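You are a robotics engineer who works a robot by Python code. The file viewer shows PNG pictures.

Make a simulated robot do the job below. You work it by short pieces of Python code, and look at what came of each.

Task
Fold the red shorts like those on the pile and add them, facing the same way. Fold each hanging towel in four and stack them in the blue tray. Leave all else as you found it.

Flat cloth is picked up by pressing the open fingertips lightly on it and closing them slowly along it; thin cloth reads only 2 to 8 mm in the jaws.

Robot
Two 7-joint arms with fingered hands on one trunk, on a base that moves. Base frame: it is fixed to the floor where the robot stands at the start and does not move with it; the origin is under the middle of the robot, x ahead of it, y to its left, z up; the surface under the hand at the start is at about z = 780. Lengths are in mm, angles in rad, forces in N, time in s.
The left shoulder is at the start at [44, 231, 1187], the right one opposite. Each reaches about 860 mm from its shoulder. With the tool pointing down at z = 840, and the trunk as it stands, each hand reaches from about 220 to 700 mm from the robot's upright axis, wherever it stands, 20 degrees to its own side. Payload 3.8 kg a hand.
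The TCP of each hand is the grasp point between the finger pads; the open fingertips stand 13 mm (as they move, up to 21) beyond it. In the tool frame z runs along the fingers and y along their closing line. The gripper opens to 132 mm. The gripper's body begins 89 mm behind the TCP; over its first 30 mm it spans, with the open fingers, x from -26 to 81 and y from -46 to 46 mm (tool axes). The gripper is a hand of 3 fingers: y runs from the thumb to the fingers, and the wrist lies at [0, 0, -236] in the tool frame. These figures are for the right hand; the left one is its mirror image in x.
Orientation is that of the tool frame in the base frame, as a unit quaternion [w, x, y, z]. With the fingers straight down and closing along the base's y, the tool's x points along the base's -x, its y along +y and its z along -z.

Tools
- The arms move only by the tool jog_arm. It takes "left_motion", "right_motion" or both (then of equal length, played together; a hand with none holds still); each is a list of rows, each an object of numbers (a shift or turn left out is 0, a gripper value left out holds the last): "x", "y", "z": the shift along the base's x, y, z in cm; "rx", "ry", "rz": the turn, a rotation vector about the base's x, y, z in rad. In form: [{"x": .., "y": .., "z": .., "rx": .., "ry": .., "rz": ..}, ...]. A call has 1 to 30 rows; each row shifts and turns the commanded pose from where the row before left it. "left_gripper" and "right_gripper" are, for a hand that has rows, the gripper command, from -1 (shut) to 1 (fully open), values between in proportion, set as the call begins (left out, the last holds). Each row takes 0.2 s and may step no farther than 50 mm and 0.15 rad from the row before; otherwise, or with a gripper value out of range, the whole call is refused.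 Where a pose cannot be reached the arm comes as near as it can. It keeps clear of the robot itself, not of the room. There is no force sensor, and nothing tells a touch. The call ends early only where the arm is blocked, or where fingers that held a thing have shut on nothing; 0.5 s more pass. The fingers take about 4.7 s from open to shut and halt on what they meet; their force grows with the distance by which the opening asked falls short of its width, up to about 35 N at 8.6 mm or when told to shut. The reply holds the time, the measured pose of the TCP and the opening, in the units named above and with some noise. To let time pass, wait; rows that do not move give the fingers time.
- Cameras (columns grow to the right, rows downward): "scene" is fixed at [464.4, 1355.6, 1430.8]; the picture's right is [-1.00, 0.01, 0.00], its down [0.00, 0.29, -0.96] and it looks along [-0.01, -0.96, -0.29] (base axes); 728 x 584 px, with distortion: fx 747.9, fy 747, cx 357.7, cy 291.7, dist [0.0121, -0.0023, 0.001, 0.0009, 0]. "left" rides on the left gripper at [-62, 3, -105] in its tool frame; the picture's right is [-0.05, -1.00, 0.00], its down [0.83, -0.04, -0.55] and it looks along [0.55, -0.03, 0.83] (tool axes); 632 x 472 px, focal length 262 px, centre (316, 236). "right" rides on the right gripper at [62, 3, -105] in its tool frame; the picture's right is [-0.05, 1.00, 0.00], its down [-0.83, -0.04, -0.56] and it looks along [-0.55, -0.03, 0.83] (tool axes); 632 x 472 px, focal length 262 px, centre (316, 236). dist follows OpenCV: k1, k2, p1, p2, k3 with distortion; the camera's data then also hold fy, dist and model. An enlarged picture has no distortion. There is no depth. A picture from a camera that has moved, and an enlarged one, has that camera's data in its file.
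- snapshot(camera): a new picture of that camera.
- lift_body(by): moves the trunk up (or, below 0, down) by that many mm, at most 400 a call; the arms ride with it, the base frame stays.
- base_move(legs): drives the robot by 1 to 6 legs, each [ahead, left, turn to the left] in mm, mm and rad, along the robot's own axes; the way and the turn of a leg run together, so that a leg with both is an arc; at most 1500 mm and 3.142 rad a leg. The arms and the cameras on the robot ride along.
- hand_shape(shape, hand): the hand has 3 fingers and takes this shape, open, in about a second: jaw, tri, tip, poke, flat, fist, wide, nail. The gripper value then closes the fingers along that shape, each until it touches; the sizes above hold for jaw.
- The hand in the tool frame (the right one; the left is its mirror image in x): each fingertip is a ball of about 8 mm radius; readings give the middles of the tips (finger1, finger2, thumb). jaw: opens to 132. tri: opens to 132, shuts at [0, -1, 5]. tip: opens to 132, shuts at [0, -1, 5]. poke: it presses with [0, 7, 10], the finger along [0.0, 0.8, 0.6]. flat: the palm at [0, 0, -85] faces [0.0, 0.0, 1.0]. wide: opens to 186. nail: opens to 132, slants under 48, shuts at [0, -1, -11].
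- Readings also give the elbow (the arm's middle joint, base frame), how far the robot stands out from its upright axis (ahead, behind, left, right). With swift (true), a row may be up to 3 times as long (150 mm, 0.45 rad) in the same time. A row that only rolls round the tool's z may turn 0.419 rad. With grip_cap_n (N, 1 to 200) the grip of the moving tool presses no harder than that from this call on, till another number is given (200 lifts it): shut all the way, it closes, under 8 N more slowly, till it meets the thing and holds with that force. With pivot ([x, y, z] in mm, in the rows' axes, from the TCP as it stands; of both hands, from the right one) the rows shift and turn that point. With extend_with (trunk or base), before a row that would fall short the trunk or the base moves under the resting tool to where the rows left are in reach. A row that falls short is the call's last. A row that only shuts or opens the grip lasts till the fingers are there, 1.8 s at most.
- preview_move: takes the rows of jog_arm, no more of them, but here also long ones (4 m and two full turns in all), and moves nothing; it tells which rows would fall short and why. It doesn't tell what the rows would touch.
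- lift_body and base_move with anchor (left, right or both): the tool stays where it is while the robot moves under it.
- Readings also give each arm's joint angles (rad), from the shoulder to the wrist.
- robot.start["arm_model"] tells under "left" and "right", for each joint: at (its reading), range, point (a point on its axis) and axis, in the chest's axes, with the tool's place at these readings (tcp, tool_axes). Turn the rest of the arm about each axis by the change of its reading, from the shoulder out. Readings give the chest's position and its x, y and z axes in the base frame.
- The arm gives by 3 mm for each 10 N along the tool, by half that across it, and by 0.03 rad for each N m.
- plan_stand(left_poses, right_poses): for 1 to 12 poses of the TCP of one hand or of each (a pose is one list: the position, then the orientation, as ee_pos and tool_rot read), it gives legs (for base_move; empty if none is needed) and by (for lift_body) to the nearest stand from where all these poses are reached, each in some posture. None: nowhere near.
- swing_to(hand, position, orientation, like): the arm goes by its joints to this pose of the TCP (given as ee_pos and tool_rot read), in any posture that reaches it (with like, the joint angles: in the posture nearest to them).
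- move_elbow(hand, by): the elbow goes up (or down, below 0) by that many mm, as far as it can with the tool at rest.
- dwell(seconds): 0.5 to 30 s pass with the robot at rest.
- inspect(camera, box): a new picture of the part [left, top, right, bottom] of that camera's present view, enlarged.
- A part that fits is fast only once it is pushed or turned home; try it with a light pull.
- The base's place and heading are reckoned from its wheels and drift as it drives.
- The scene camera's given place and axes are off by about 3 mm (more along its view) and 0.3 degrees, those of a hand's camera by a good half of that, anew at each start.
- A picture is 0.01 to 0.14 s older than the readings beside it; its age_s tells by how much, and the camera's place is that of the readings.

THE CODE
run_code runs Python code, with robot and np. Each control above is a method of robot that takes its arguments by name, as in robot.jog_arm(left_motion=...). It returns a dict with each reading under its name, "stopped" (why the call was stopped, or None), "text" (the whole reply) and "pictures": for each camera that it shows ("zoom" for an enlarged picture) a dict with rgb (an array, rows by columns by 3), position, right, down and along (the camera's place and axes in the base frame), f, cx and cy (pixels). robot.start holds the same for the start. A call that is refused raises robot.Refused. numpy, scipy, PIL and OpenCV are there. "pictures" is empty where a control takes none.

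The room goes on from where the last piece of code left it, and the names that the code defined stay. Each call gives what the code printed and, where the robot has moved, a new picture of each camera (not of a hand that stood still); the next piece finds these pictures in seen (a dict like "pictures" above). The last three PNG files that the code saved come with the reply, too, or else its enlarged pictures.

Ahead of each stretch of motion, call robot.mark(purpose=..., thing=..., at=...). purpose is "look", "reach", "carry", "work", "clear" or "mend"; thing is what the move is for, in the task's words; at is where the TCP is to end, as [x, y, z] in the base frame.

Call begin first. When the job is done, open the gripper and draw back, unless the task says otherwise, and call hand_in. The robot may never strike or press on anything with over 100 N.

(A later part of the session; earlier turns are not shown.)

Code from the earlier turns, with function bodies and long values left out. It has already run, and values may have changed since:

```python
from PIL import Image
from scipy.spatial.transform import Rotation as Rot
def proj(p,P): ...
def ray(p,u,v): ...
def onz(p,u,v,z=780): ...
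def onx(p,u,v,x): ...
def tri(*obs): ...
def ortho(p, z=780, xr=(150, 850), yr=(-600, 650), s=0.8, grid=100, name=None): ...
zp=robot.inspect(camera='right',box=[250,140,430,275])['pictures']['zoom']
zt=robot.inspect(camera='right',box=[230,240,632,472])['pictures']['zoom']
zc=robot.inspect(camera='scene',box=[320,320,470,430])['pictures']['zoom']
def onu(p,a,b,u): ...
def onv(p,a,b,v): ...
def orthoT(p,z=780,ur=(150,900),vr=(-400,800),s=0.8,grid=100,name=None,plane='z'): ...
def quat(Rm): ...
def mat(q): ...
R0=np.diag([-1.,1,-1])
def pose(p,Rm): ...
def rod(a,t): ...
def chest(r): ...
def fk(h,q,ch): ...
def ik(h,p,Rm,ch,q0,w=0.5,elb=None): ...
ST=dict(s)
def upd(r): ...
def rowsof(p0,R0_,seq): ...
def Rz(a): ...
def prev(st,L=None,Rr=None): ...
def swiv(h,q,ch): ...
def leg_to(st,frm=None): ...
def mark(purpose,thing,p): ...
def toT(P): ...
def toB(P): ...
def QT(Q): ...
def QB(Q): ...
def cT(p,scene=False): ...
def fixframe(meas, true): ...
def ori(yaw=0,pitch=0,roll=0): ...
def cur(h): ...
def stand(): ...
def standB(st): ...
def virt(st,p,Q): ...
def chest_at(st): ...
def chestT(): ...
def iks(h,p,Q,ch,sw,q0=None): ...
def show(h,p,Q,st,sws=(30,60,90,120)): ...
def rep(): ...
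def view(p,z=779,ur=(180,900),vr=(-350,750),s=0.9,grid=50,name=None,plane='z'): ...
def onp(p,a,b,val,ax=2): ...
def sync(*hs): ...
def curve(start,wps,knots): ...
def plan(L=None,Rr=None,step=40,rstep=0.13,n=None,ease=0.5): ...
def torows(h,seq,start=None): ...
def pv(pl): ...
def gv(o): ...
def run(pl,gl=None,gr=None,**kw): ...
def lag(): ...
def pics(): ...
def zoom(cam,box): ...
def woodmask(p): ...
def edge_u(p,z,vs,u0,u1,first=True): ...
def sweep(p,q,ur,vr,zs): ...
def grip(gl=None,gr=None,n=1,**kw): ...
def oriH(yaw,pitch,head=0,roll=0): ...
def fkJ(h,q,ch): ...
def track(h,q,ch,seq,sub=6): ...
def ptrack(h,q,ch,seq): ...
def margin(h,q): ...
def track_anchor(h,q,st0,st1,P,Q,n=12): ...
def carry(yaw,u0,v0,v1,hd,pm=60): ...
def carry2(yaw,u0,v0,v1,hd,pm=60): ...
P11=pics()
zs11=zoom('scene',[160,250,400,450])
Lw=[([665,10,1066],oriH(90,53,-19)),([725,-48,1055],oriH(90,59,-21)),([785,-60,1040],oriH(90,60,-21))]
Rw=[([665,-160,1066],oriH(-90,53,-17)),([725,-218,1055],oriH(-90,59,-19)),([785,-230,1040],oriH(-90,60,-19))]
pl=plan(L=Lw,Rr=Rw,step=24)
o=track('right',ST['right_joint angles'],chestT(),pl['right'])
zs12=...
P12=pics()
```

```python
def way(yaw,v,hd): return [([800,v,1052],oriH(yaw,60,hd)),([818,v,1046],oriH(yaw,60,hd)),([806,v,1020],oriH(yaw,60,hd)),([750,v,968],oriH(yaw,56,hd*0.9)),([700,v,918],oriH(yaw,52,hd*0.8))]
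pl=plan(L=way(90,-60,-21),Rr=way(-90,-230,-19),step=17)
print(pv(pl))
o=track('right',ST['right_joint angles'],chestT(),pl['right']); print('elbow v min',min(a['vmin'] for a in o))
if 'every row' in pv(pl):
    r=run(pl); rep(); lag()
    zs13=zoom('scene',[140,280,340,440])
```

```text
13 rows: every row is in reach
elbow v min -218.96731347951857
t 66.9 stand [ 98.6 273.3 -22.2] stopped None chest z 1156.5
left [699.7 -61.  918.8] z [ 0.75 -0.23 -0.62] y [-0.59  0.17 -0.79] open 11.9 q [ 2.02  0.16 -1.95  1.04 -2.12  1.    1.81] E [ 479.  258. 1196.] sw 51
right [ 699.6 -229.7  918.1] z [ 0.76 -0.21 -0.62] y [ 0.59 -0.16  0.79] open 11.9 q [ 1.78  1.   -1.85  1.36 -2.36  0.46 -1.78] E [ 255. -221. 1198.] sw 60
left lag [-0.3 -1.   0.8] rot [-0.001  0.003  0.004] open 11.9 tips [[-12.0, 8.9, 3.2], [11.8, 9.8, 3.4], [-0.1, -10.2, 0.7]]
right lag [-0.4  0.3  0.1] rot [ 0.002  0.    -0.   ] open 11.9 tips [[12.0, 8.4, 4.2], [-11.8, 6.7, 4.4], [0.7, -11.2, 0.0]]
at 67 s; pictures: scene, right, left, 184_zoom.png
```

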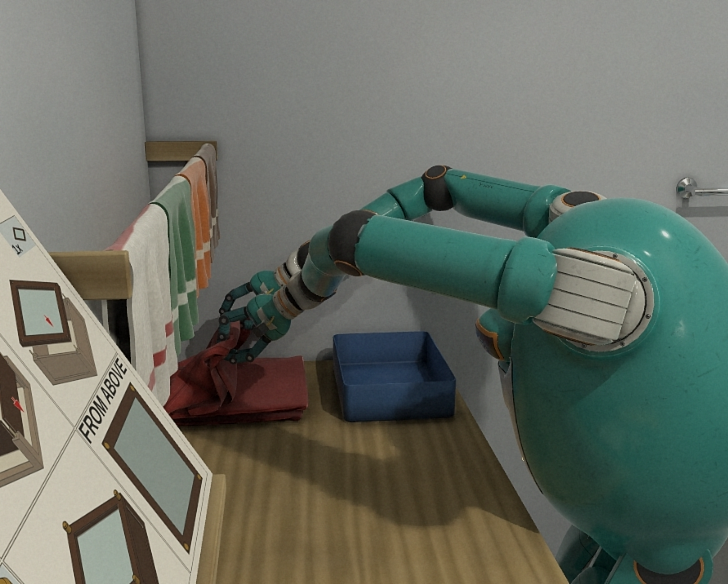

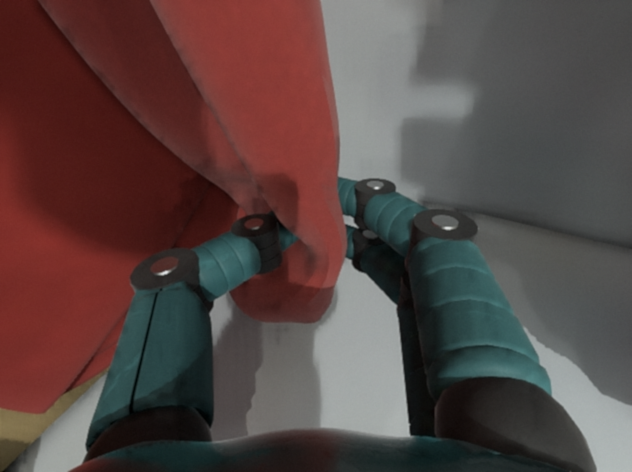

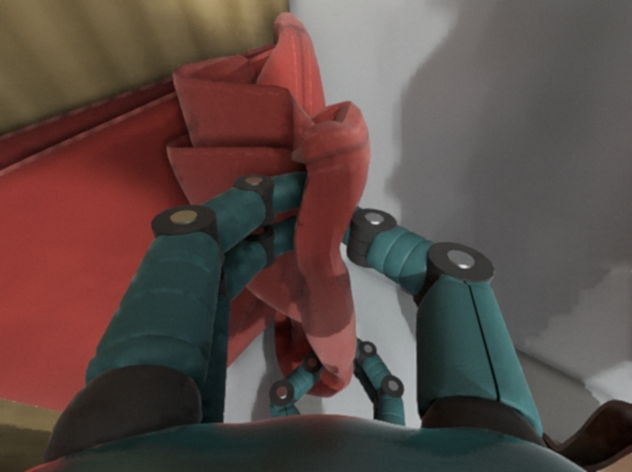

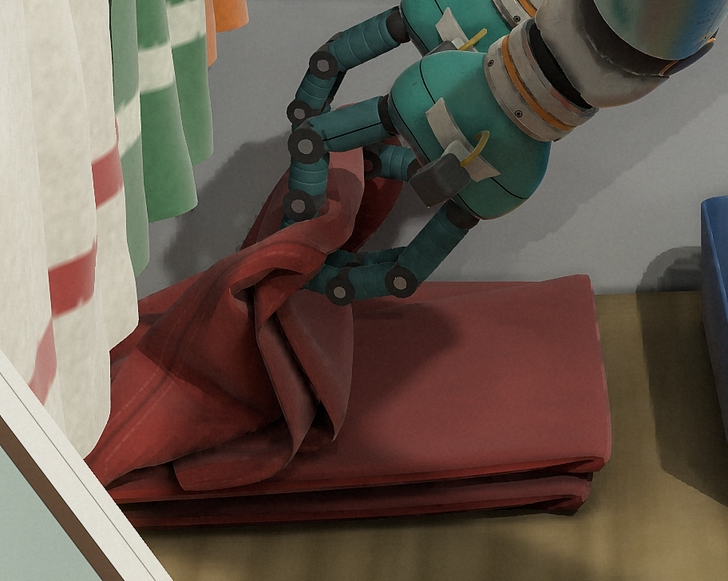

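```python
def way(yaw,v,hd): return [([640,v,866],oriH(yaw,46,hd*0.65)),([594,v,826],oriH(yaw,40,hd*0.5))]
pl=plan(L=way(90,-60,-21),Rr=way(-90,-230,-19),step=17)
print(pv(pl))
o=track('right',ST['right_joint angles'],chestT(),pl['right']); print('elbow v min',min(a['vmin'] for a in o))
if 'every row' in pv(pl):
    r=run(pl); rep(); lag()
    zs14=zoom('scene',[140,300,340,440])
```

```text
9 rows: every row is in reach
elbow v min -248.94587218084712
t 69.4 stand [ 98.6 273.2 -22.2] stopped None chest z 1157.0
left [594.9 -60.6 827.5] z [ 0.63 -0.12 -0.76] y [-0.75  0.14 -0.64] open 11.2 q [ 1.93  0.   -1.92  1.03 -1.99  1.12  1.91] E [ 451.  229. 1154.] sw 56
right [ 596.  -229.4  828.9] z [ 0.65 -0.11 -0.76] y [ 0.75 -0.12  0.65] open 11.2 q [ 1.72  1.14 -1.98  1.57 -2.35  0.38 -1.85] E [ 212. -249. 1193.] sw 54
left lag [ 0.9 -0.6  1.5] rot [-0.004 -0.002  0.   ] open 11.2 tips [[-12.0, 8.9, 3.2], [11.6, 8.3, 3.8], [-0.1, -10.2, 0.7]]
right lag [2.  0.6 2.9] rot [-0.004 -0.014  0.003] open 11.2 tips [[11.8, 7.4, 3.7], [-11.8, 6.7, 4.4], [0.7, -11.7, 0.8]]
at 70 s; pictures: scene, right, left, 189_zoom.png
```

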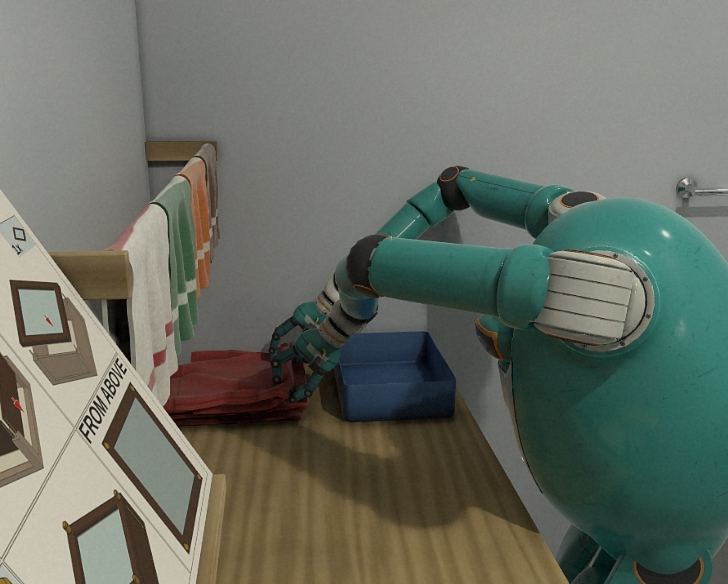

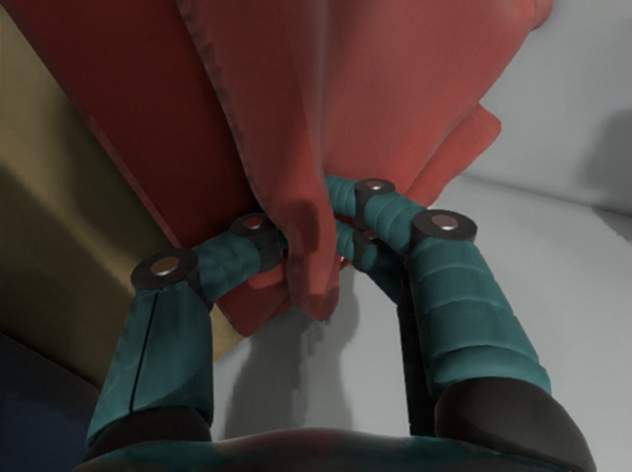

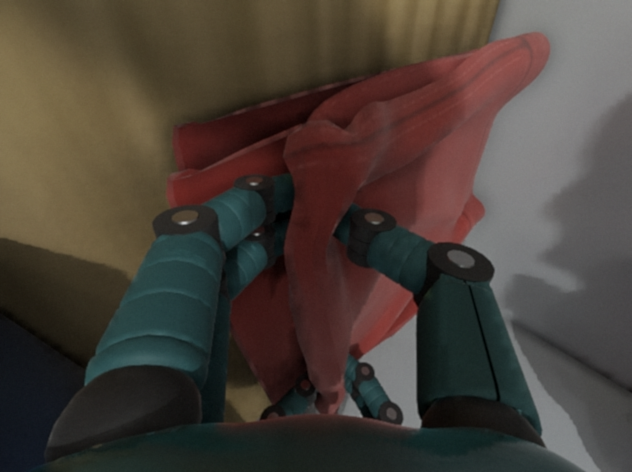

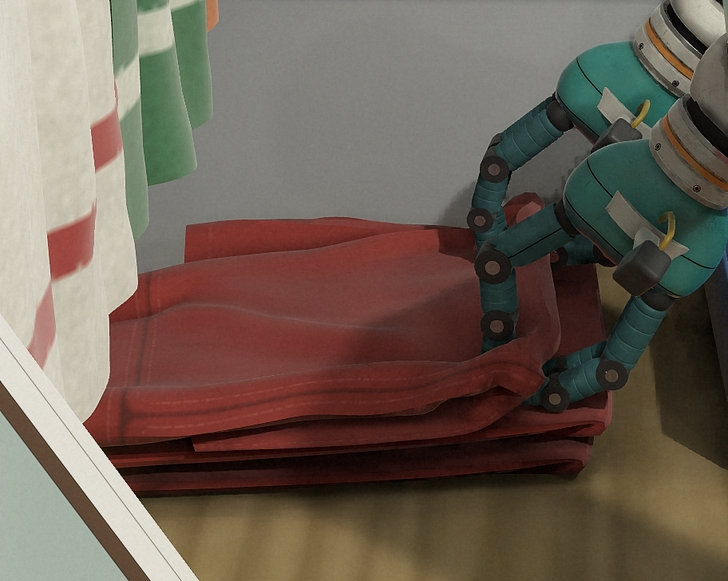

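```python
P14=pics()
a=view(zs14,815,ur=(500,880),vr=(-360,40),s=1.8,name='a.png')
print('waist left',onp(P14['left'],548,42,815),onp(P14['left'],548,42,825),'waist right',onp(P14['left'],484,210,815),onp(P14['right'],552,10,815),'hem',onp(P14['right'],500,125,815),tri((zs14,187,226),(P14['right'],500,122)))
print('pile near-left',onp(P14['left'],168,180,800),onp(P14['left'],175,128,788))
z1=zoom('left',[380,0,632,190]); z2=zoom('right',[380,0,632,240])
Image.fromarray(z1['rgb']).save('b.png');Image.fromarray(z2['rgb']).save('c.png')
```

```text
waist left [881.501 -24.616 815.   ] [843.042 -20.335 825.   ] waist right [ 895.076 -215.155  815.   ] [ 909.116 -190.87   815.   ] hem [ 853.143 -274.716  815.   ] (array([ 802.26 , -253.411,  830.346]), [0.5, 0.5])
pile near-left [548.369 -29.188 800.   ] [560.393 -16.04  788.   ]
at 71 s; pictures: a.png, b.png, c.png
```

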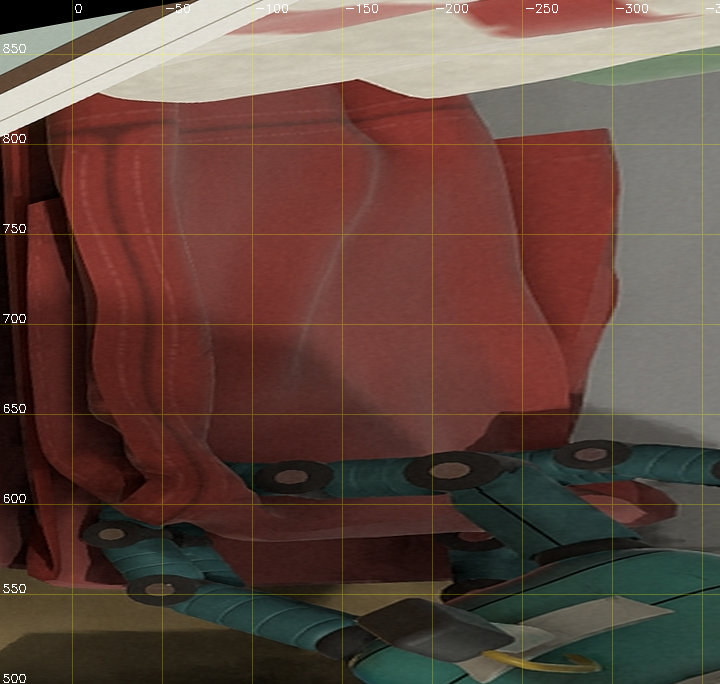

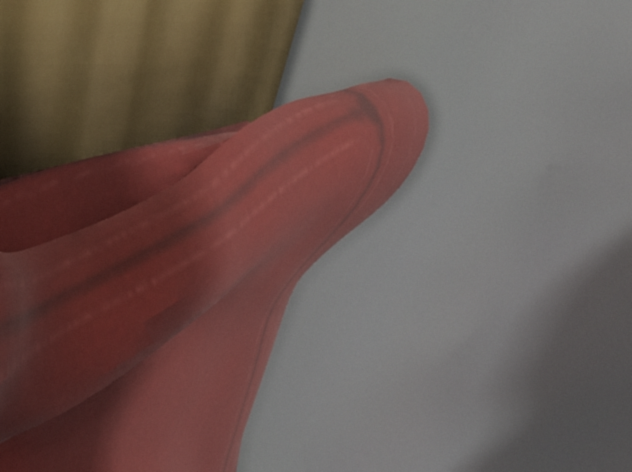

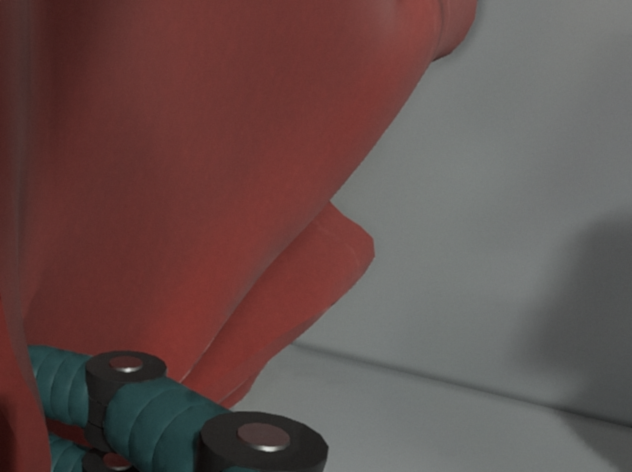

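```python
def way(yaw,v,hd): return [([576,v,828],oriH(yaw,30,hd*0.5))]
pl=plan(L=way(90,-60,-21),Rr=way(-90,-231,-19),step=8,rstep=0.07)
def way2(yaw,v,hd): return [([572,v,829],oriH(yaw,26,hd*0.5)),([548,v,834],oriH(yaw,20,hd*0.5)),([535,v+10,870],oriH(yaw,20,hd*0.5)),([545,v+50,930],oriH(yaw,25,hd*0.5))]
o=track('right',ST['right_joint angles'],chestT(),pl['right']+way2(-90,-231,-19)); print('elbow v min',min(a['vmin'] for a in o))
print(pv(pl))
if 'every row' in pv(pl):
    r=run(pl); lag()
    mark('clear','red shorts',[545,-181,930])
    r=grip(42,42)
    pl=plan(L=way2(90,-60,-21),Rr=way2(-90,-231,-19),step=18)
    print(pv(pl))
    if 'every row' in pv(pl): r=run(pl)
    rep()
    zs15=zoom('scene',[140,300,340,440])
```

```text
elbow v min -239.99095589311372
3 rows: every row is in reach
left lag [ 0.5 -0.9  1.7] rot [-0.002 -0.001  0.007] open 10.9 tips [[-12.1, 8.7, 5.5], [11.9, 10.0, 4.0], [-0.1, -10.2, 0.7]]
right lag [2.6 0.4 2.7] rot [-0.005 -0.011  0.003] open 11.2 tips [[11.8, 7.4, 3.7], [-11.8, 6.7, 4.4], [0.7, -11.7, 0.8]]
[] None
10 rows: every row is in reach
t 76.3 stand [ 98.5 273.2 -22.2] stopped None chest z 1156.3
left [544.9 -10.4 930.2] z [ 0.41 -0.08 -0.91] y [-0.89  0.16 -0.42] open 42.9 q [ 2.09  0.31 -1.68  1.42 -1.71  1.29  1.8 ] E [ 496.  287. 1239.] sw 63
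right [ 545.3 -180.4  931.1] z [ 0.42 -0.07 -0.91] y [ 0.89 -0.15  0.42] open 42.2 q [ 2.15  1.21 -2.15  1.78 -1.56  0.67 -2.36] E [ 196. -232. 1293.] sw 53
at 76 s; pictures: scene, right, left, 200_zoom.png
```

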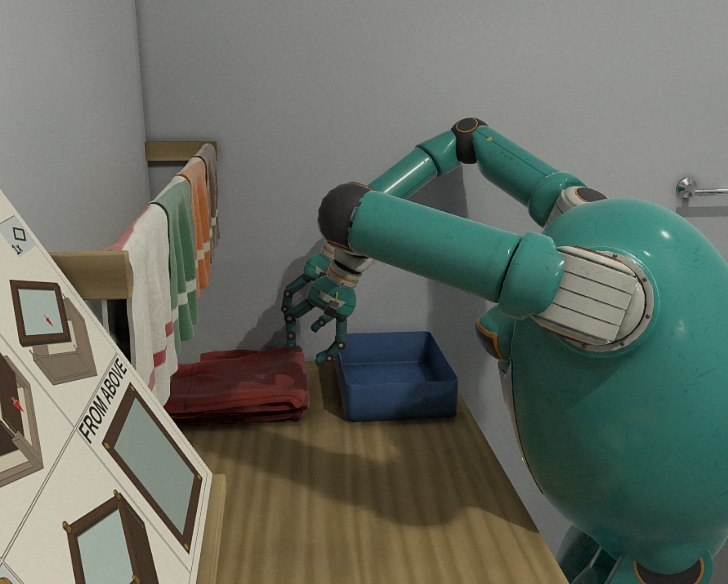

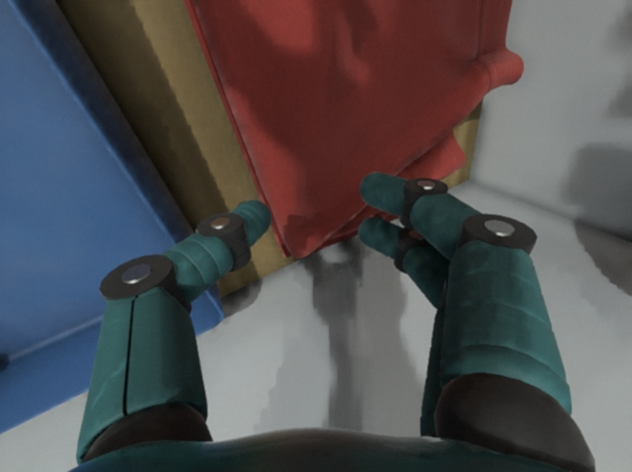

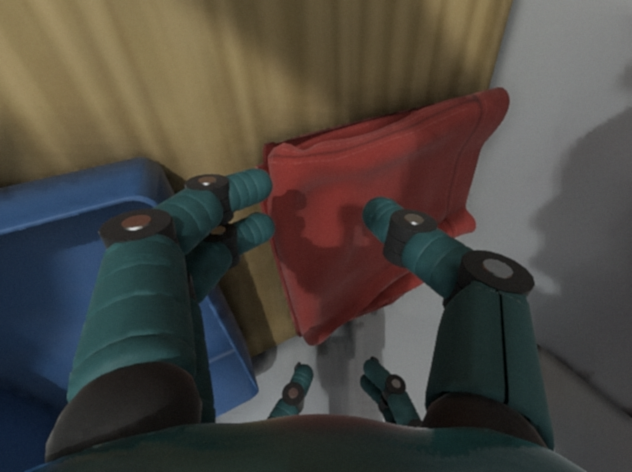

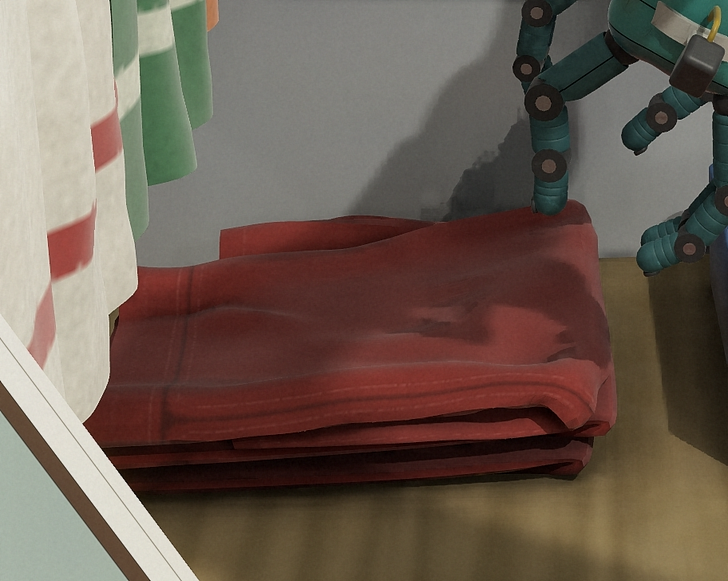

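```python
P15=pics()
zc2=zoom('scene',[320,320,470,430])
Image.fromarray(np.vstack([zc['rgb'][250:560],zc2['rgb'][250:560]])).save('a.png')
z1=zoom('left',[230,60,550,350]); z2=zoom('right',[180,0,560,284])
Image.fromarray(z1['rgb']).save('b.png');Image.fromarray(z2['rgb']).save('c.png')
```

```text
at 76 s; pictures: a.png, b.png, c.png
```

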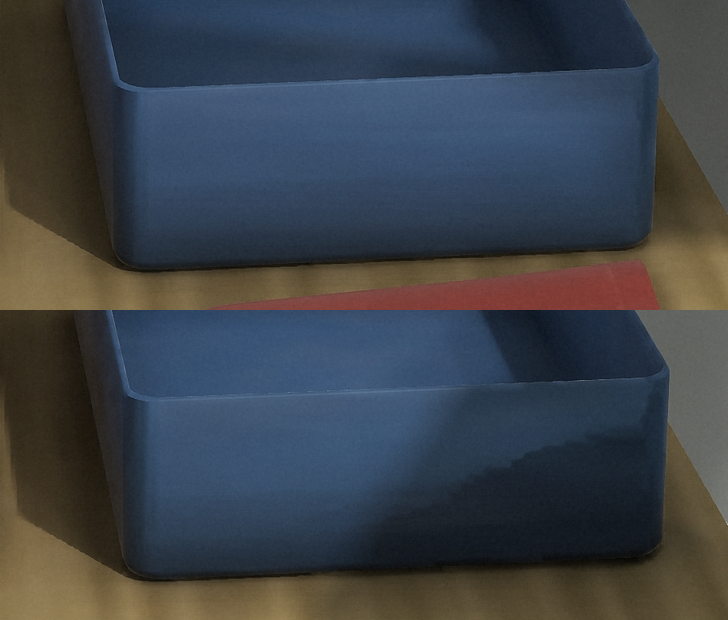

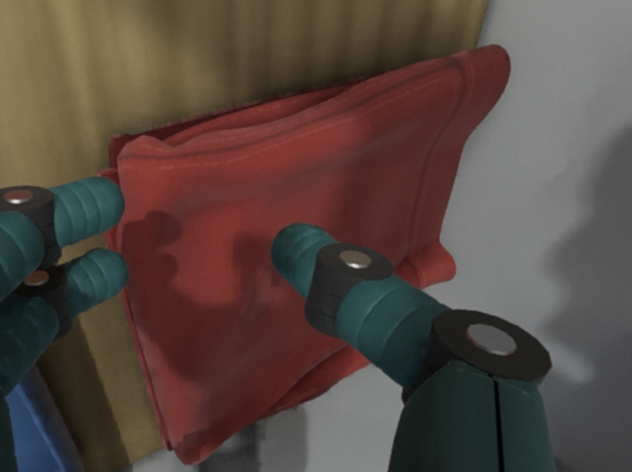

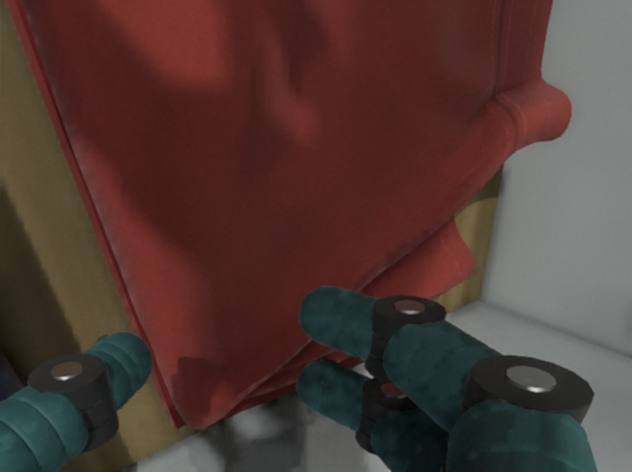

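```python
a=view(P15['right'],812,ur=(500,900),vr=(-380,40),s=1.5)
b=view(P15['left'],812,ur=(500,900),vr=(-380,40),s=1.5)
Image.fromarray(np.hstack([a,b])).save('a.png')
c=view(cT(zp,True),797,ur=(500,900),vr=(-380,40),s=1.5); d=view(zs15,815,ur=(500,900),vr=(-380,40),s=1.5)
Image.fromarray(np.hstack([c,d])).save('b.png')
print('hem corner',tri((zs15,221,231),(P15['right'],464,160)),'waist right',tri((P15['left'],476,225),(P15['right'],523,68)))
print('fold right',tri((P15['left'],312,345),(P15['right'],301,258),(zs15,575,200)))
z3=zoom('scene',[195,335,275,385]);Image.fromarray(z3['rgb']).save('c.png')
```

```text
hem corner (array([ 783.022, -268.165,  818.891]), [2.5, 2.5]) waist right (array([ 815.756, -179.462,  838.501]), [0.4, 0.4])
fold right (array([ 558.378, -297.896,  820.753]), [5.8, 5.0, 9.9])
at 76 s; pictures: a.png, b.png, c.png
```

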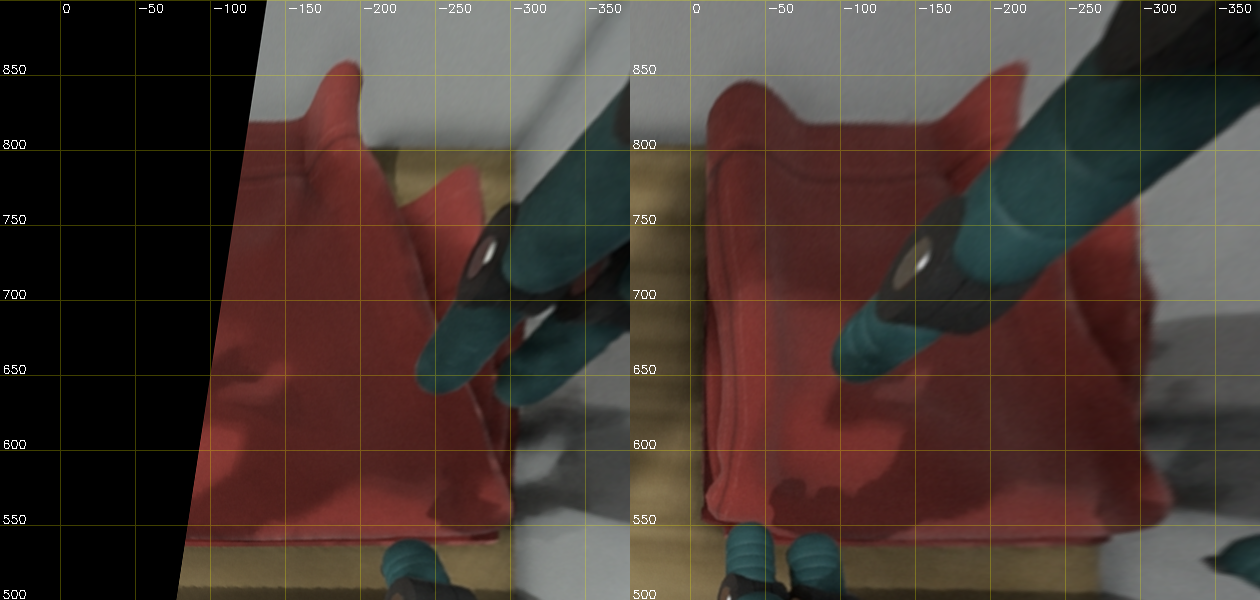

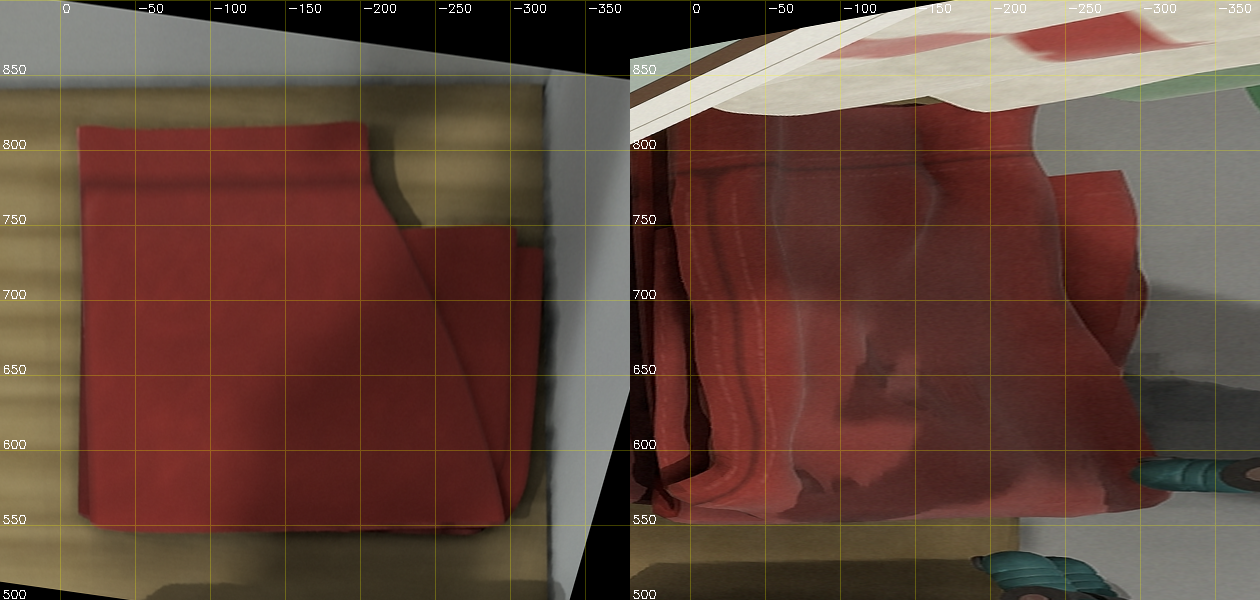

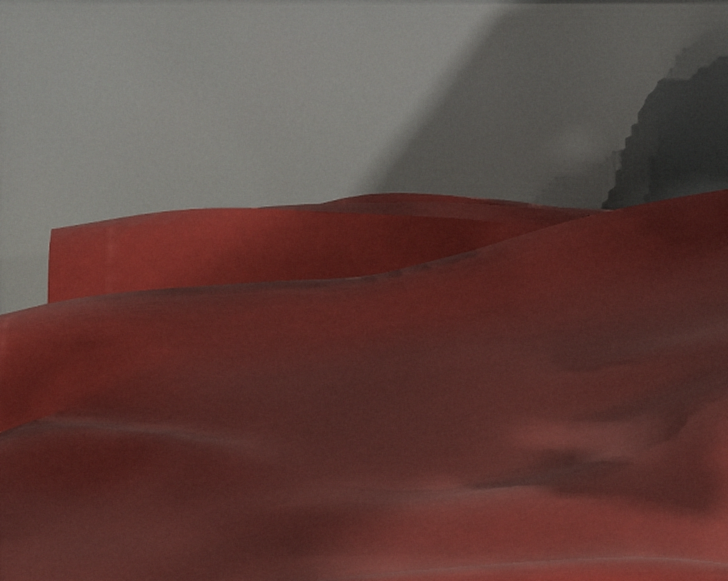

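```python
def crop(p,box,k=4):
    return np.array(Image.fromarray(p['rgb']).crop(box).resize(((box[2]-box[0])*k,(box[3]-box[1])*k),Image.BICUBIC))
Image.fromarray(crop(P11['right'],(420,130,632,330))).save('a.png')
Image.fromarray(crop(P11['left'],(440,0,632,200))).save('b.png')
print(P11['right']['position'],P11['left']['position'])
z1=zoom('scene',[95,235,175,420]); Image.fromarray(z1['rgb']).save('c.png')
```

```text
[ 555.939   49.981 1145.5  ] [ 553.263  221.915 1141.2  ]
at 76 s; pictures: a.png, b.png, c.png
```

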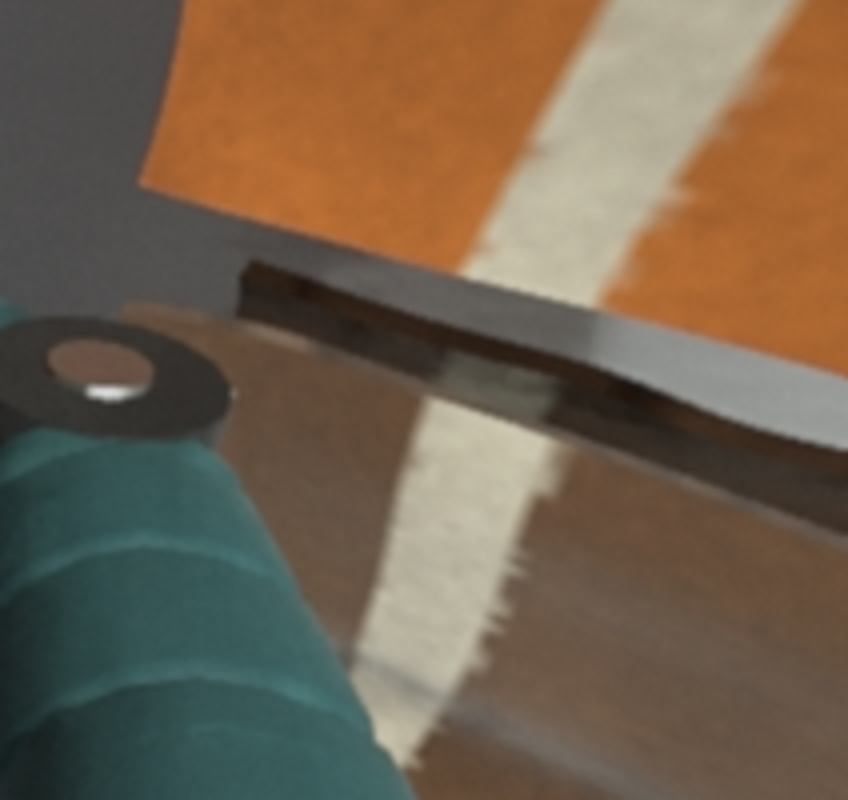

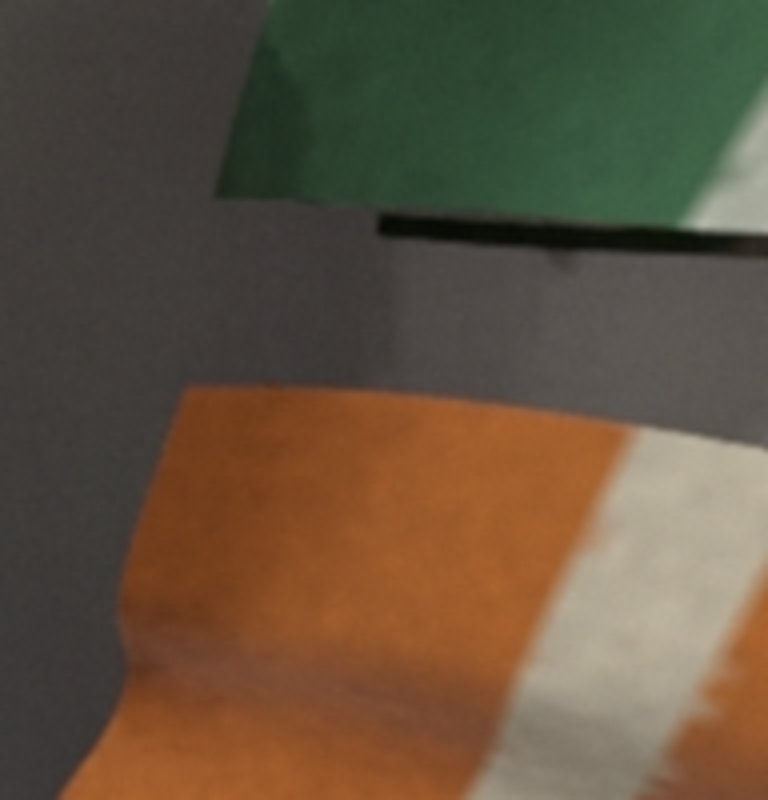

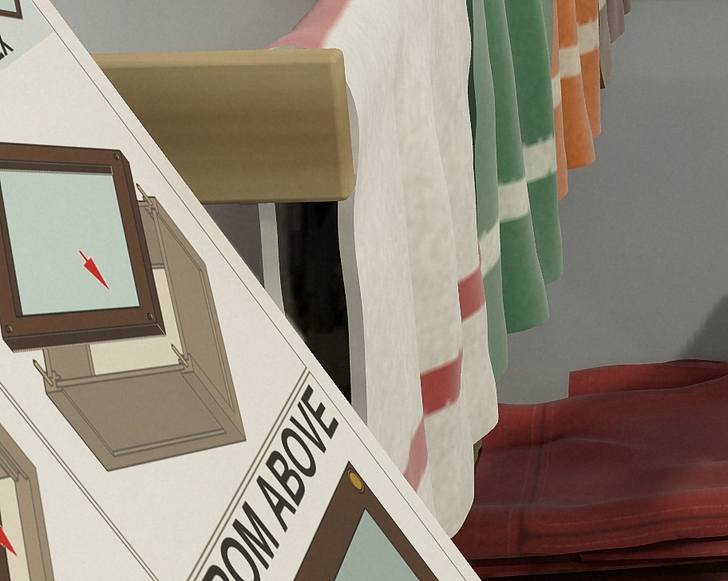

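```python
R11,L11=P11['right'],P11['left']
for v in (-70,-76):
  print('v',v)
  for n,(a,b) in dict(front=(125,303),fs_lo=(427,397),fs_hi=(557,437),back=(250,262),bs_lo=(450,350),bs_hi=(558,378)).items():
    print(n,onp(R11,420+a/4,130+b/4,v,1).round())
print('orange right corner',tri((R11,455,176),(cT(zt,True),291,221)),'brown left',tri((R11,451.3,205.8),(cT(zt,True),270,224)))
print('green front',onp(L11,440+216/4,197/4,732,0).round(),'back',[onp(L11,440+378/4,235/4,u,0).round() for u in (750,760)])
print('orange left front',onp(L11,440+186/4,388/4,732,0).round())
zt0=cT(zt,True)
print('orange right back',[onp(zt0,291,247,u,0).round() for u in (750,760)],'front',onp(zt0,291,221,732,0).round())
```

```text
v -70
front [ 707.  -70. 1086.]
fs_lo [ 707.  -70. 1129.]
fs_hi [ 707.  -70. 1144.]
back [ 727.  -70. 1097.]
bs_lo [ 719.  -70. 1128.]
bs_hi [ 719.  -70. 1141.]
v -76
front [ 714.  -76. 1083.]
fs_lo [ 714.  -76. 1128.]
fs_hi [ 714.  -76. 1144.]
back [ 736.  -76. 1094.]
bs_lo [ 727.  -76. 1127.]
bs_hi [ 727.  -76. 1140.]
orange right corner (array([ 713.329,  -49.168, 1085.545]), [3.5, 3.5]) brown left (array([ 712.567,  -71.933, 1087.061]), [3.9, 3.9])
green front [ 732.  191. 1078.] back [array([ 750.,  185., 1093.]), array([ 760.,  183., 1091.])]
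orange left front [ 732.  169. 1081.]
orange right back [array([ 750.,  -48., 1095.]), array([ 760.,  -45., 1088.])] front [ 732.  -43. 1075.]
at 76 s; pictures: none, as the robot has not moved
```

```python
def ori2(yaw,pitch=0,lean=0,head=0):
    return Rz(np.radians(head))@Rot.from_rotvec([0,-np.radians(pitch),0]).as_matrix()@Rot.from_rotvec([np.radians(lean),0,0]).as_matrix()@Rz(np.radians(yaw))@R0
def pair(c,ang,half,pitch=0,ll=0,lr=0):
    # both hands, centre c, pair axis turned by ang from +v
    d=Rz(np.radians(ang))@np.array([0,1.,0]); c=np.array(c,float)
    return (c+half*d,ori2(90,pitch,ll,ang)),(c-half*d,ori2(-90,pitch,lr,ang))
def split(ps): return [p[0] for p in ps],[p[1] for p in ps]
def cycle(vc,ll,lr):
    return [pair([690,vc,1325],0,78,42,ll,lr),pair([738,vc,1268],0,78,42,ll,lr),pair([660,vc,1345],0,78,42,ll,lr),pair([560,vc,1330],0,78,42,ll,lr),
      pair([600,170,1150],0,78,42,-5,0),pair([680,170,1000],0,78,45,-5,0),pair([490,170,803],0,78,22,-5,0),pair([470,170,850],0,78,15,-5,0),
      pair([540,170,860],-45,80,5,-3,3),pair([580,170,796],-90,78,0,-3,3),pair([550,150,930],-80,78,0,-3,3),pair([480,0,985],-40,78,5,-6,0),pair([450,-143,970],0,78,10,-12,-6),pair([450,-143,895],0,78,12,-12,-6),pair([362,-143,805],0,78,8,-12,-6),pair([380,-120,930],0,78,10,-12,-6)]
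Lw,Rw=split(cycle(63,-8,-3)+cycle(315,0,10)[:5])
ch=chestT()
o=ptrack('left',ST['left_joint angles'],ch,Lw); o=ptrack('right',ST['right_joint angles'],ch,Rw)
print(prev(None,L=Lw[:16],Rr=Rw[:16]))
```

```text
l [ 690.  141. 1325.] err 0 [ 2.52  0.86 -1.53  1.31 -1.58  1.56  1.28] E [ 472.  449. 1398.] W [ 533.  174. 1499.] sw 68
l [ 738.  141. 1268.] err 0 [ 2.4   0.88 -1.57  1.32 -1.64  1.43  1.28] E [ 495.  451. 1370.] W [ 581.  174. 1442.] sw 69
l [ 660.  141. 1345.] err 0 [ 2.57  0.86 -1.51  1.33 -1.54  1.61  1.31] E [ 460.  449. 1410.] W [ 503.  174. 1519.] sw 67
l [ 560.  141. 1330.] err 0 [ 2.66  0.88 -1.46  1.63 -1.45  1.69  1.6 ] E [ 441.  461. 1429.] W [ 403.  174. 1504.] sw 60
l [ 600.  248. 1150.] err 0 [ 2.4   1.23 -1.61  2.24 -1.71  1.51  1.86] E [ 486.  562. 1359.] W [ 443.  269. 1325.] sw 66
l [ 680.  248. 1000.] err 0 [ 2.07  1.14 -1.81  2.17 -2.22  1.31  2.  ] E [ 532.  544. 1283.] W [ 514.  269. 1166.] sw 64
l [490. 248. 803.] err 0 [ 1.71  0.85 -1.87  2.33 -2.34  1.33  2.43] E [ 561.  477. 1165.] W [ 402.  269. 1021.] sw 70
l [470. 248. 850.] err 0 [ 1.82  0.94 -1.78  2.4  -2.09  1.26  2.35] E [ 558.  494. 1205.] W [ 409.  269. 1077.] sw 70
l [597. 227. 860.] err 0 [ 1.86  1.02 -1.79  1.84 -1.49  1.01  0.76] E [ 553.  517. 1225.] W [ 591.  250. 1095.] sw 65
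l [658. 170. 796.] err 0 [ 1.72  0.67 -1.72  1.2  -1.35  1.16 -0.34] E [ 556.  419. 1152.] W [ 670.  170. 1032.] sw 68
l [627. 164. 930.] err 0 [ 1.94  0.81 -1.66  1.44 -1.24  1.31 -0.04] E [ 553.  443. 1236.] W [ 639.  166. 1166.] sw 68
l [530.  60. 985.] err 0 [ 2.14  0.65 -1.66  1.57 -1.2   1.18  0.96] E [ 528.  384. 1284.] W [ 530.   92. 1219.] sw 64
l [450. -65. 970.] err 0 [ 2.29  0.24 -1.75  1.38 -1.28  1.04  1.92] E [ 456.  263. 1294.] W [ 410.  -16. 1198.] sw 53
l [450. -65. 895.] err 0 [ 2.22  0.15 -1.86  1.38 -1.4   0.92  2.02] E [ 453.  245. 1259.] W [ 402.  -16. 1121.] sw 50
l [362. -65. 805.] err 0 [ 2.14 -0.04 -1.93  1.39 -1.51  0.81  2.27] E [ 423.  208. 1210.] W [ 330.  -16. 1034.] sw 50
l [380. -42. 930.] err 0 [ 2.34  0.19 -1.79  1.6  -1.39  0.94  2.21] E [ 439.  250. 1300.] W [ 340.    7. 1158.] sw 49
l [ 690.  393. 1325.] err 0 [ 2.85  1.47 -1.92  1.74 -1.5   1.58  1.09] E [ 413.  643. 1387.] W [ 532.  393. 1501.] sw 78
l [ 738.  393. 1268.] err 0 [ 2.72  1.48 -1.97  1.75 -1.58  1.42  1.1 ] E [ 431.  642. 1370.] W [ 580.  393. 1444.] sw 75
l [ 660.  393. 1345.] err 0 [ 2.91  1.46 -1.89  1.76 -1.46  1.66  1.11] E [ 404.  645. 1393.] W [ 502.  393. 1521.] sw 79
l [ 560.  393. 1330.] err 0 [ 2.95  1.54 -1.69  2.05 -1.34  1.84  1.36] E [ 393.  666. 1384.] W [ 402.  393. 1506.] sw 81
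l [ 600.  248. 1150.] err 0 [ 2.59  1.21 -1.83  2.24 -1.68  1.38  1.87] E [ 463.  560. 1389.] W [ 443.  269. 1325.] sw 58
r [ 690.  -15. 1325.] err 0 [ 2.56  0.75 -1.78  0.99 -1.15  1.18 -2.74] E [ 261.  -82. 1401.] W [ 532.   -3. 1500.] sw 59
r [ 738.  -15. 1268.] err 0 [ 2.44  0.65 -1.79  0.88 -1.17  1.08 -2.77] E [ 298.  -69. 1368.] W [ 580.   -3. 1443.] sw 57
r [ 660.  -15. 1345.] err 0 [ 2.62  0.82 -1.78  1.09 -1.14  1.21 -2.7 ] E [ 237.  -94. 1415.] W [ 502.   -3. 1520.] sw 59
r [ 560.  -15. 1330.] err 0 [ 2.76  1.11 -1.81  1.6  -1.19  1.19 -2.47] E [ 153. -149. 1427.] W [ 402.   -3. 1505.] sw 61
r [ 600.   92. 1150.] err 0 [ 2.61  0.85 -1.93  1.88 -1.56  0.82 -1.9 ] E [ 234. -106. 1411.] W [ 442.   92. 1326.] sw 47
r [ 680.   92. 1000.] err 0 [ 2.3   0.61 -2.03  1.68 -2.05  0.66 -1.56] E [ 324.  -80. 1322.] W [ 513.   92. 1167.] sw 45
r [490.  92. 803.] err 0 [ 2.05  0.58 -2.13  2.03 -2.21  0.78 -1.3 ] E [ 344. -103. 1241.] W [ 401.   92. 1022.] sw 48
r [470.  92. 850.] err 0 [ 2.22  0.62 -2.14  2.07 -1.85  0.71 -1.53] E [ 329.  -96. 1296.] W [ 409.   92. 1078.] sw 44
r [483. 113. 860.] err 0 [ 2.19  0.55 -2.02  1.86 -1.43  0.84 -1.11] E [ 341.  -80. 1284.] W [ 460.  119. 1095.] sw 48
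r [502. 170. 796.] err 0 [ 2.09  0.31 -2.05  1.61 -1.35  0.79 -0.37] E [ 373.  -21. 1231.] W [ 490.  170. 1032.] sw 47
r [473. 136. 930.] err 0 [ 2.3   0.61 -1.92  1.88 -1.21  0.95 -0.61] E [ 323.  -80. 1323.] W [ 461.  134. 1166.] sw 49
r [430. -60. 985.] err 0 [ 2.3   1.2  -1.97  2.07 -1.29  1.15 -1.66] E [ 192. -214. 1331.] W [ 414.  -47. 1220.] sw 59
r [ 450. -221.  970.] err 0 [ 2.16  1.43 -2.01  1.85 -1.41  1.09 -2.75] E [ 131. -256. 1294.] W [ 409. -196. 1201.] sw 63
r [ 450. -221.  895.] err 0 [ 2.03  1.38 -2.06  1.87 -1.56  0.9  -2.65] E [ 147. -261. 1269.] W [ 401. -196. 1125.] sw 58
r [ 362. -221.  805.] err 0 [ 1.87  1.45 -2.18  2.02 -1.84  0.77 -2.48] E [ 123. -275. 1240.] W [ 329. -196. 1038.] sw 52
r [ 380. -198.  930.] err 0 [ 2.15  1.58 -2.08  2.14 -1.6   1.03 -2.58] E [  83. -268. 1282.] W [ 339. -173. 1161.] sw 63
r [ 690.  237. 1325.] err 0 [ 2.58  0.36 -1.53  0.81 -1.16  1.19 -2.51] E [ 305.   38. 1390.] W [ 534.  196. 1498.] sw 58
r [ 738.  237. 1268.] err 0 [ 2.48  0.24 -1.56  0.65 -1.18  1.11 -2.59] E [ 333.   58. 1349.] W [ 582.  196. 1441.] sw 59
r [ 660.  237. 1345.] err 0 [ 2.63  0.44 -1.53  0.93 -1.15  1.21 -2.45] E [ 287.   22. 1409.] W [ 504.  196. 1518.] sw 56
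r [ 560.  237. 1330.] err 0 [ 2.74  0.7  -1.54  1.48 -1.17  1.14 -2.13] E [ 230.  -40. 1445.] W [ 404.  196. 1503.] sw 51
r [ 600.   92. 1150.] err 0 [ 2.53  0.88 -1.83  1.88 -1.61  0.9  -1.9 ] E [ 242. -119. 1395.] W [ 442.   92. 1326.] sw 52
every row is in reach
at 76 s; pictures: scene
```

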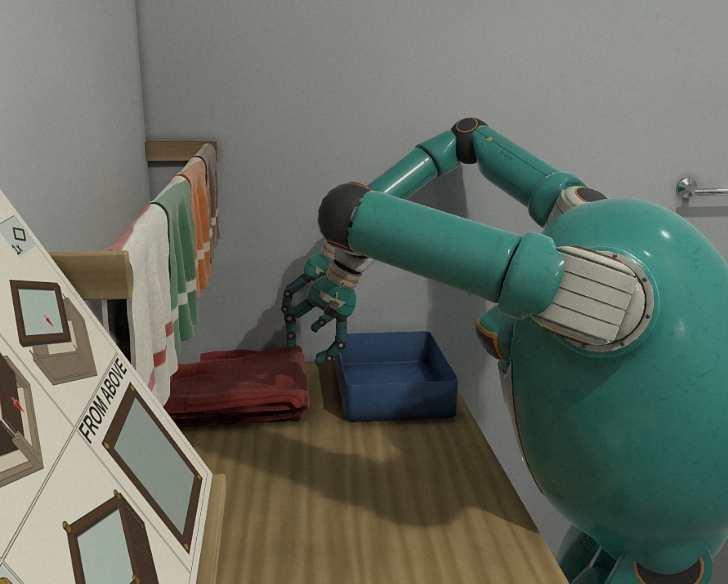

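```python
mark('reach','orange towel',[738,-15,1268])
pl=plan(L=[([600,30,1130],ori2(90,25,-8))],Rr=[([600,-135,1130],ori2(-90,25,-5))],step=38)
print(pv(pl))
if 'every row' in pv(pl):
    r=run(pl,gl=50,gr=50); rep()
    z1=zoom('right',[60,60,360,285]); z2=zoom('left',[60,120,360,345])
```

```text
6 rows: every row is in reach
t 78.6 stand [ 98.5 273.3 -22.2] stopped None chest z 1157.4
left [ 599.1   30.  1130.4] z [ 0.42 -0.14 -0.9 ] y [-0.91 -0.   -0.42] open 49.5 q [ 2.29  0.6  -1.52  1.4  -1.49  1.44  1.65] E [ 498.  363. 1334.] sw 66
right [ 600.2 -134.6 1131.5] z [ 0.42 -0.09 -0.9 ] y [ 0.91 -0.    0.42] open 50.2 q [ 2.41  1.09 -1.96  1.49 -1.2   1.09 -2.73] E [ 211. -184. 1360.] sw 59
at 79 s; pictures: scene, right, left, 212_zoom.png, 213_zoom.png
```

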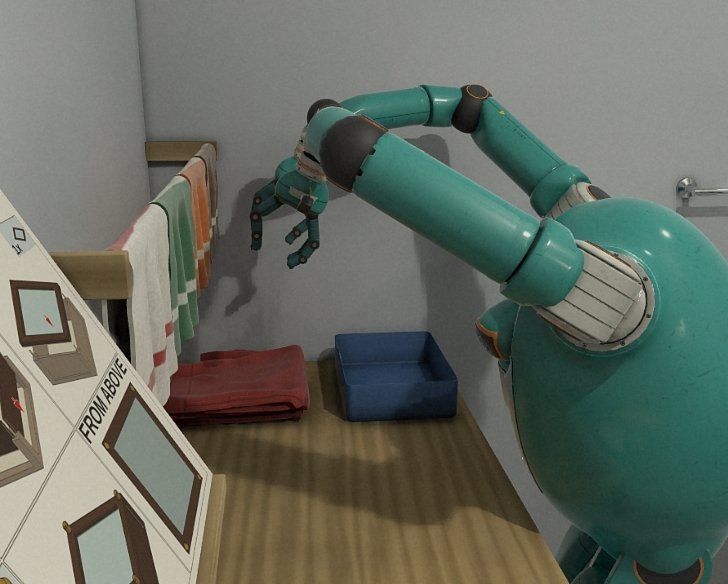

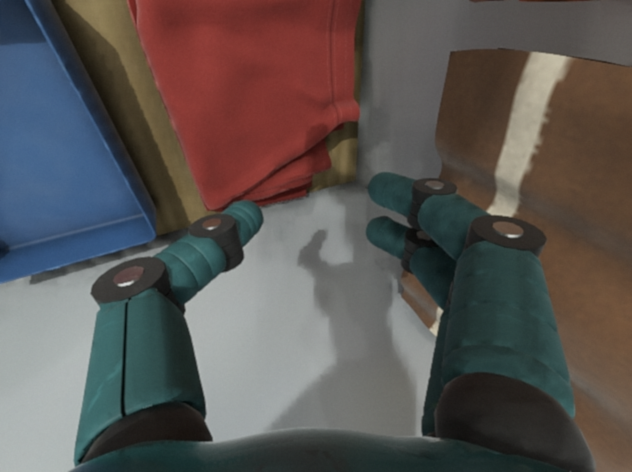

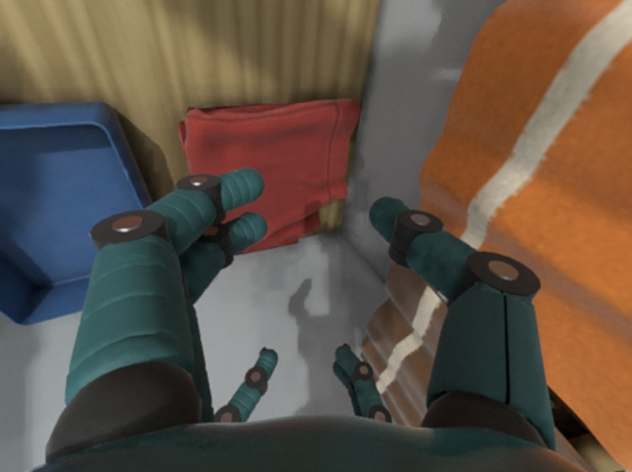

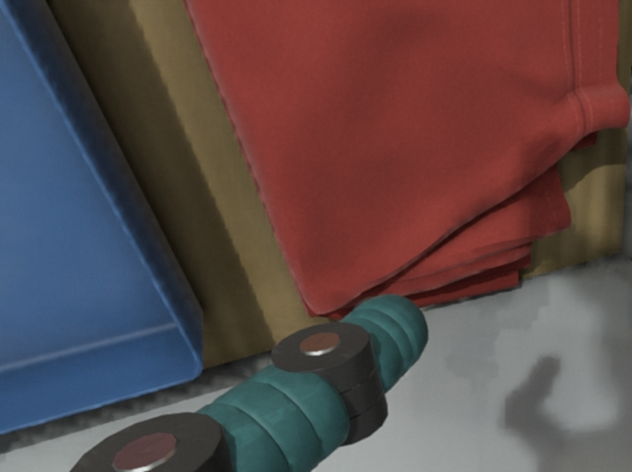

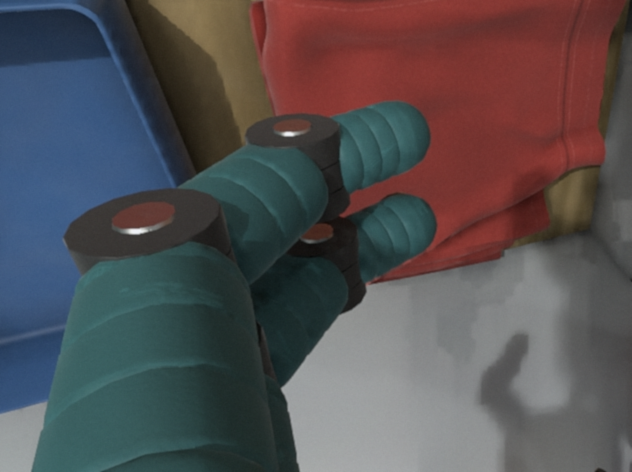

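```python
P16=pics()
z1=zoom('right',[230,95,370,215])
a=view(z1,808,ur=(540,880),vr=(-360,-120),s=2.2,grid=20)
b=view(P16['right'],812,ur=(500,900),vr=(-380,40),s=1.5); c=view(P16['left'],812,ur=(500,900),vr=(-380,40),s=1.5)
Image.fromarray(a).save('a.png'); Image.fromarray(np.hstack([b,c])).save('b.png'); Image.fromarray(z1['rgb']).save('c.png')
```

```text
at 79 s; pictures: a.png, b.png, c.png
```

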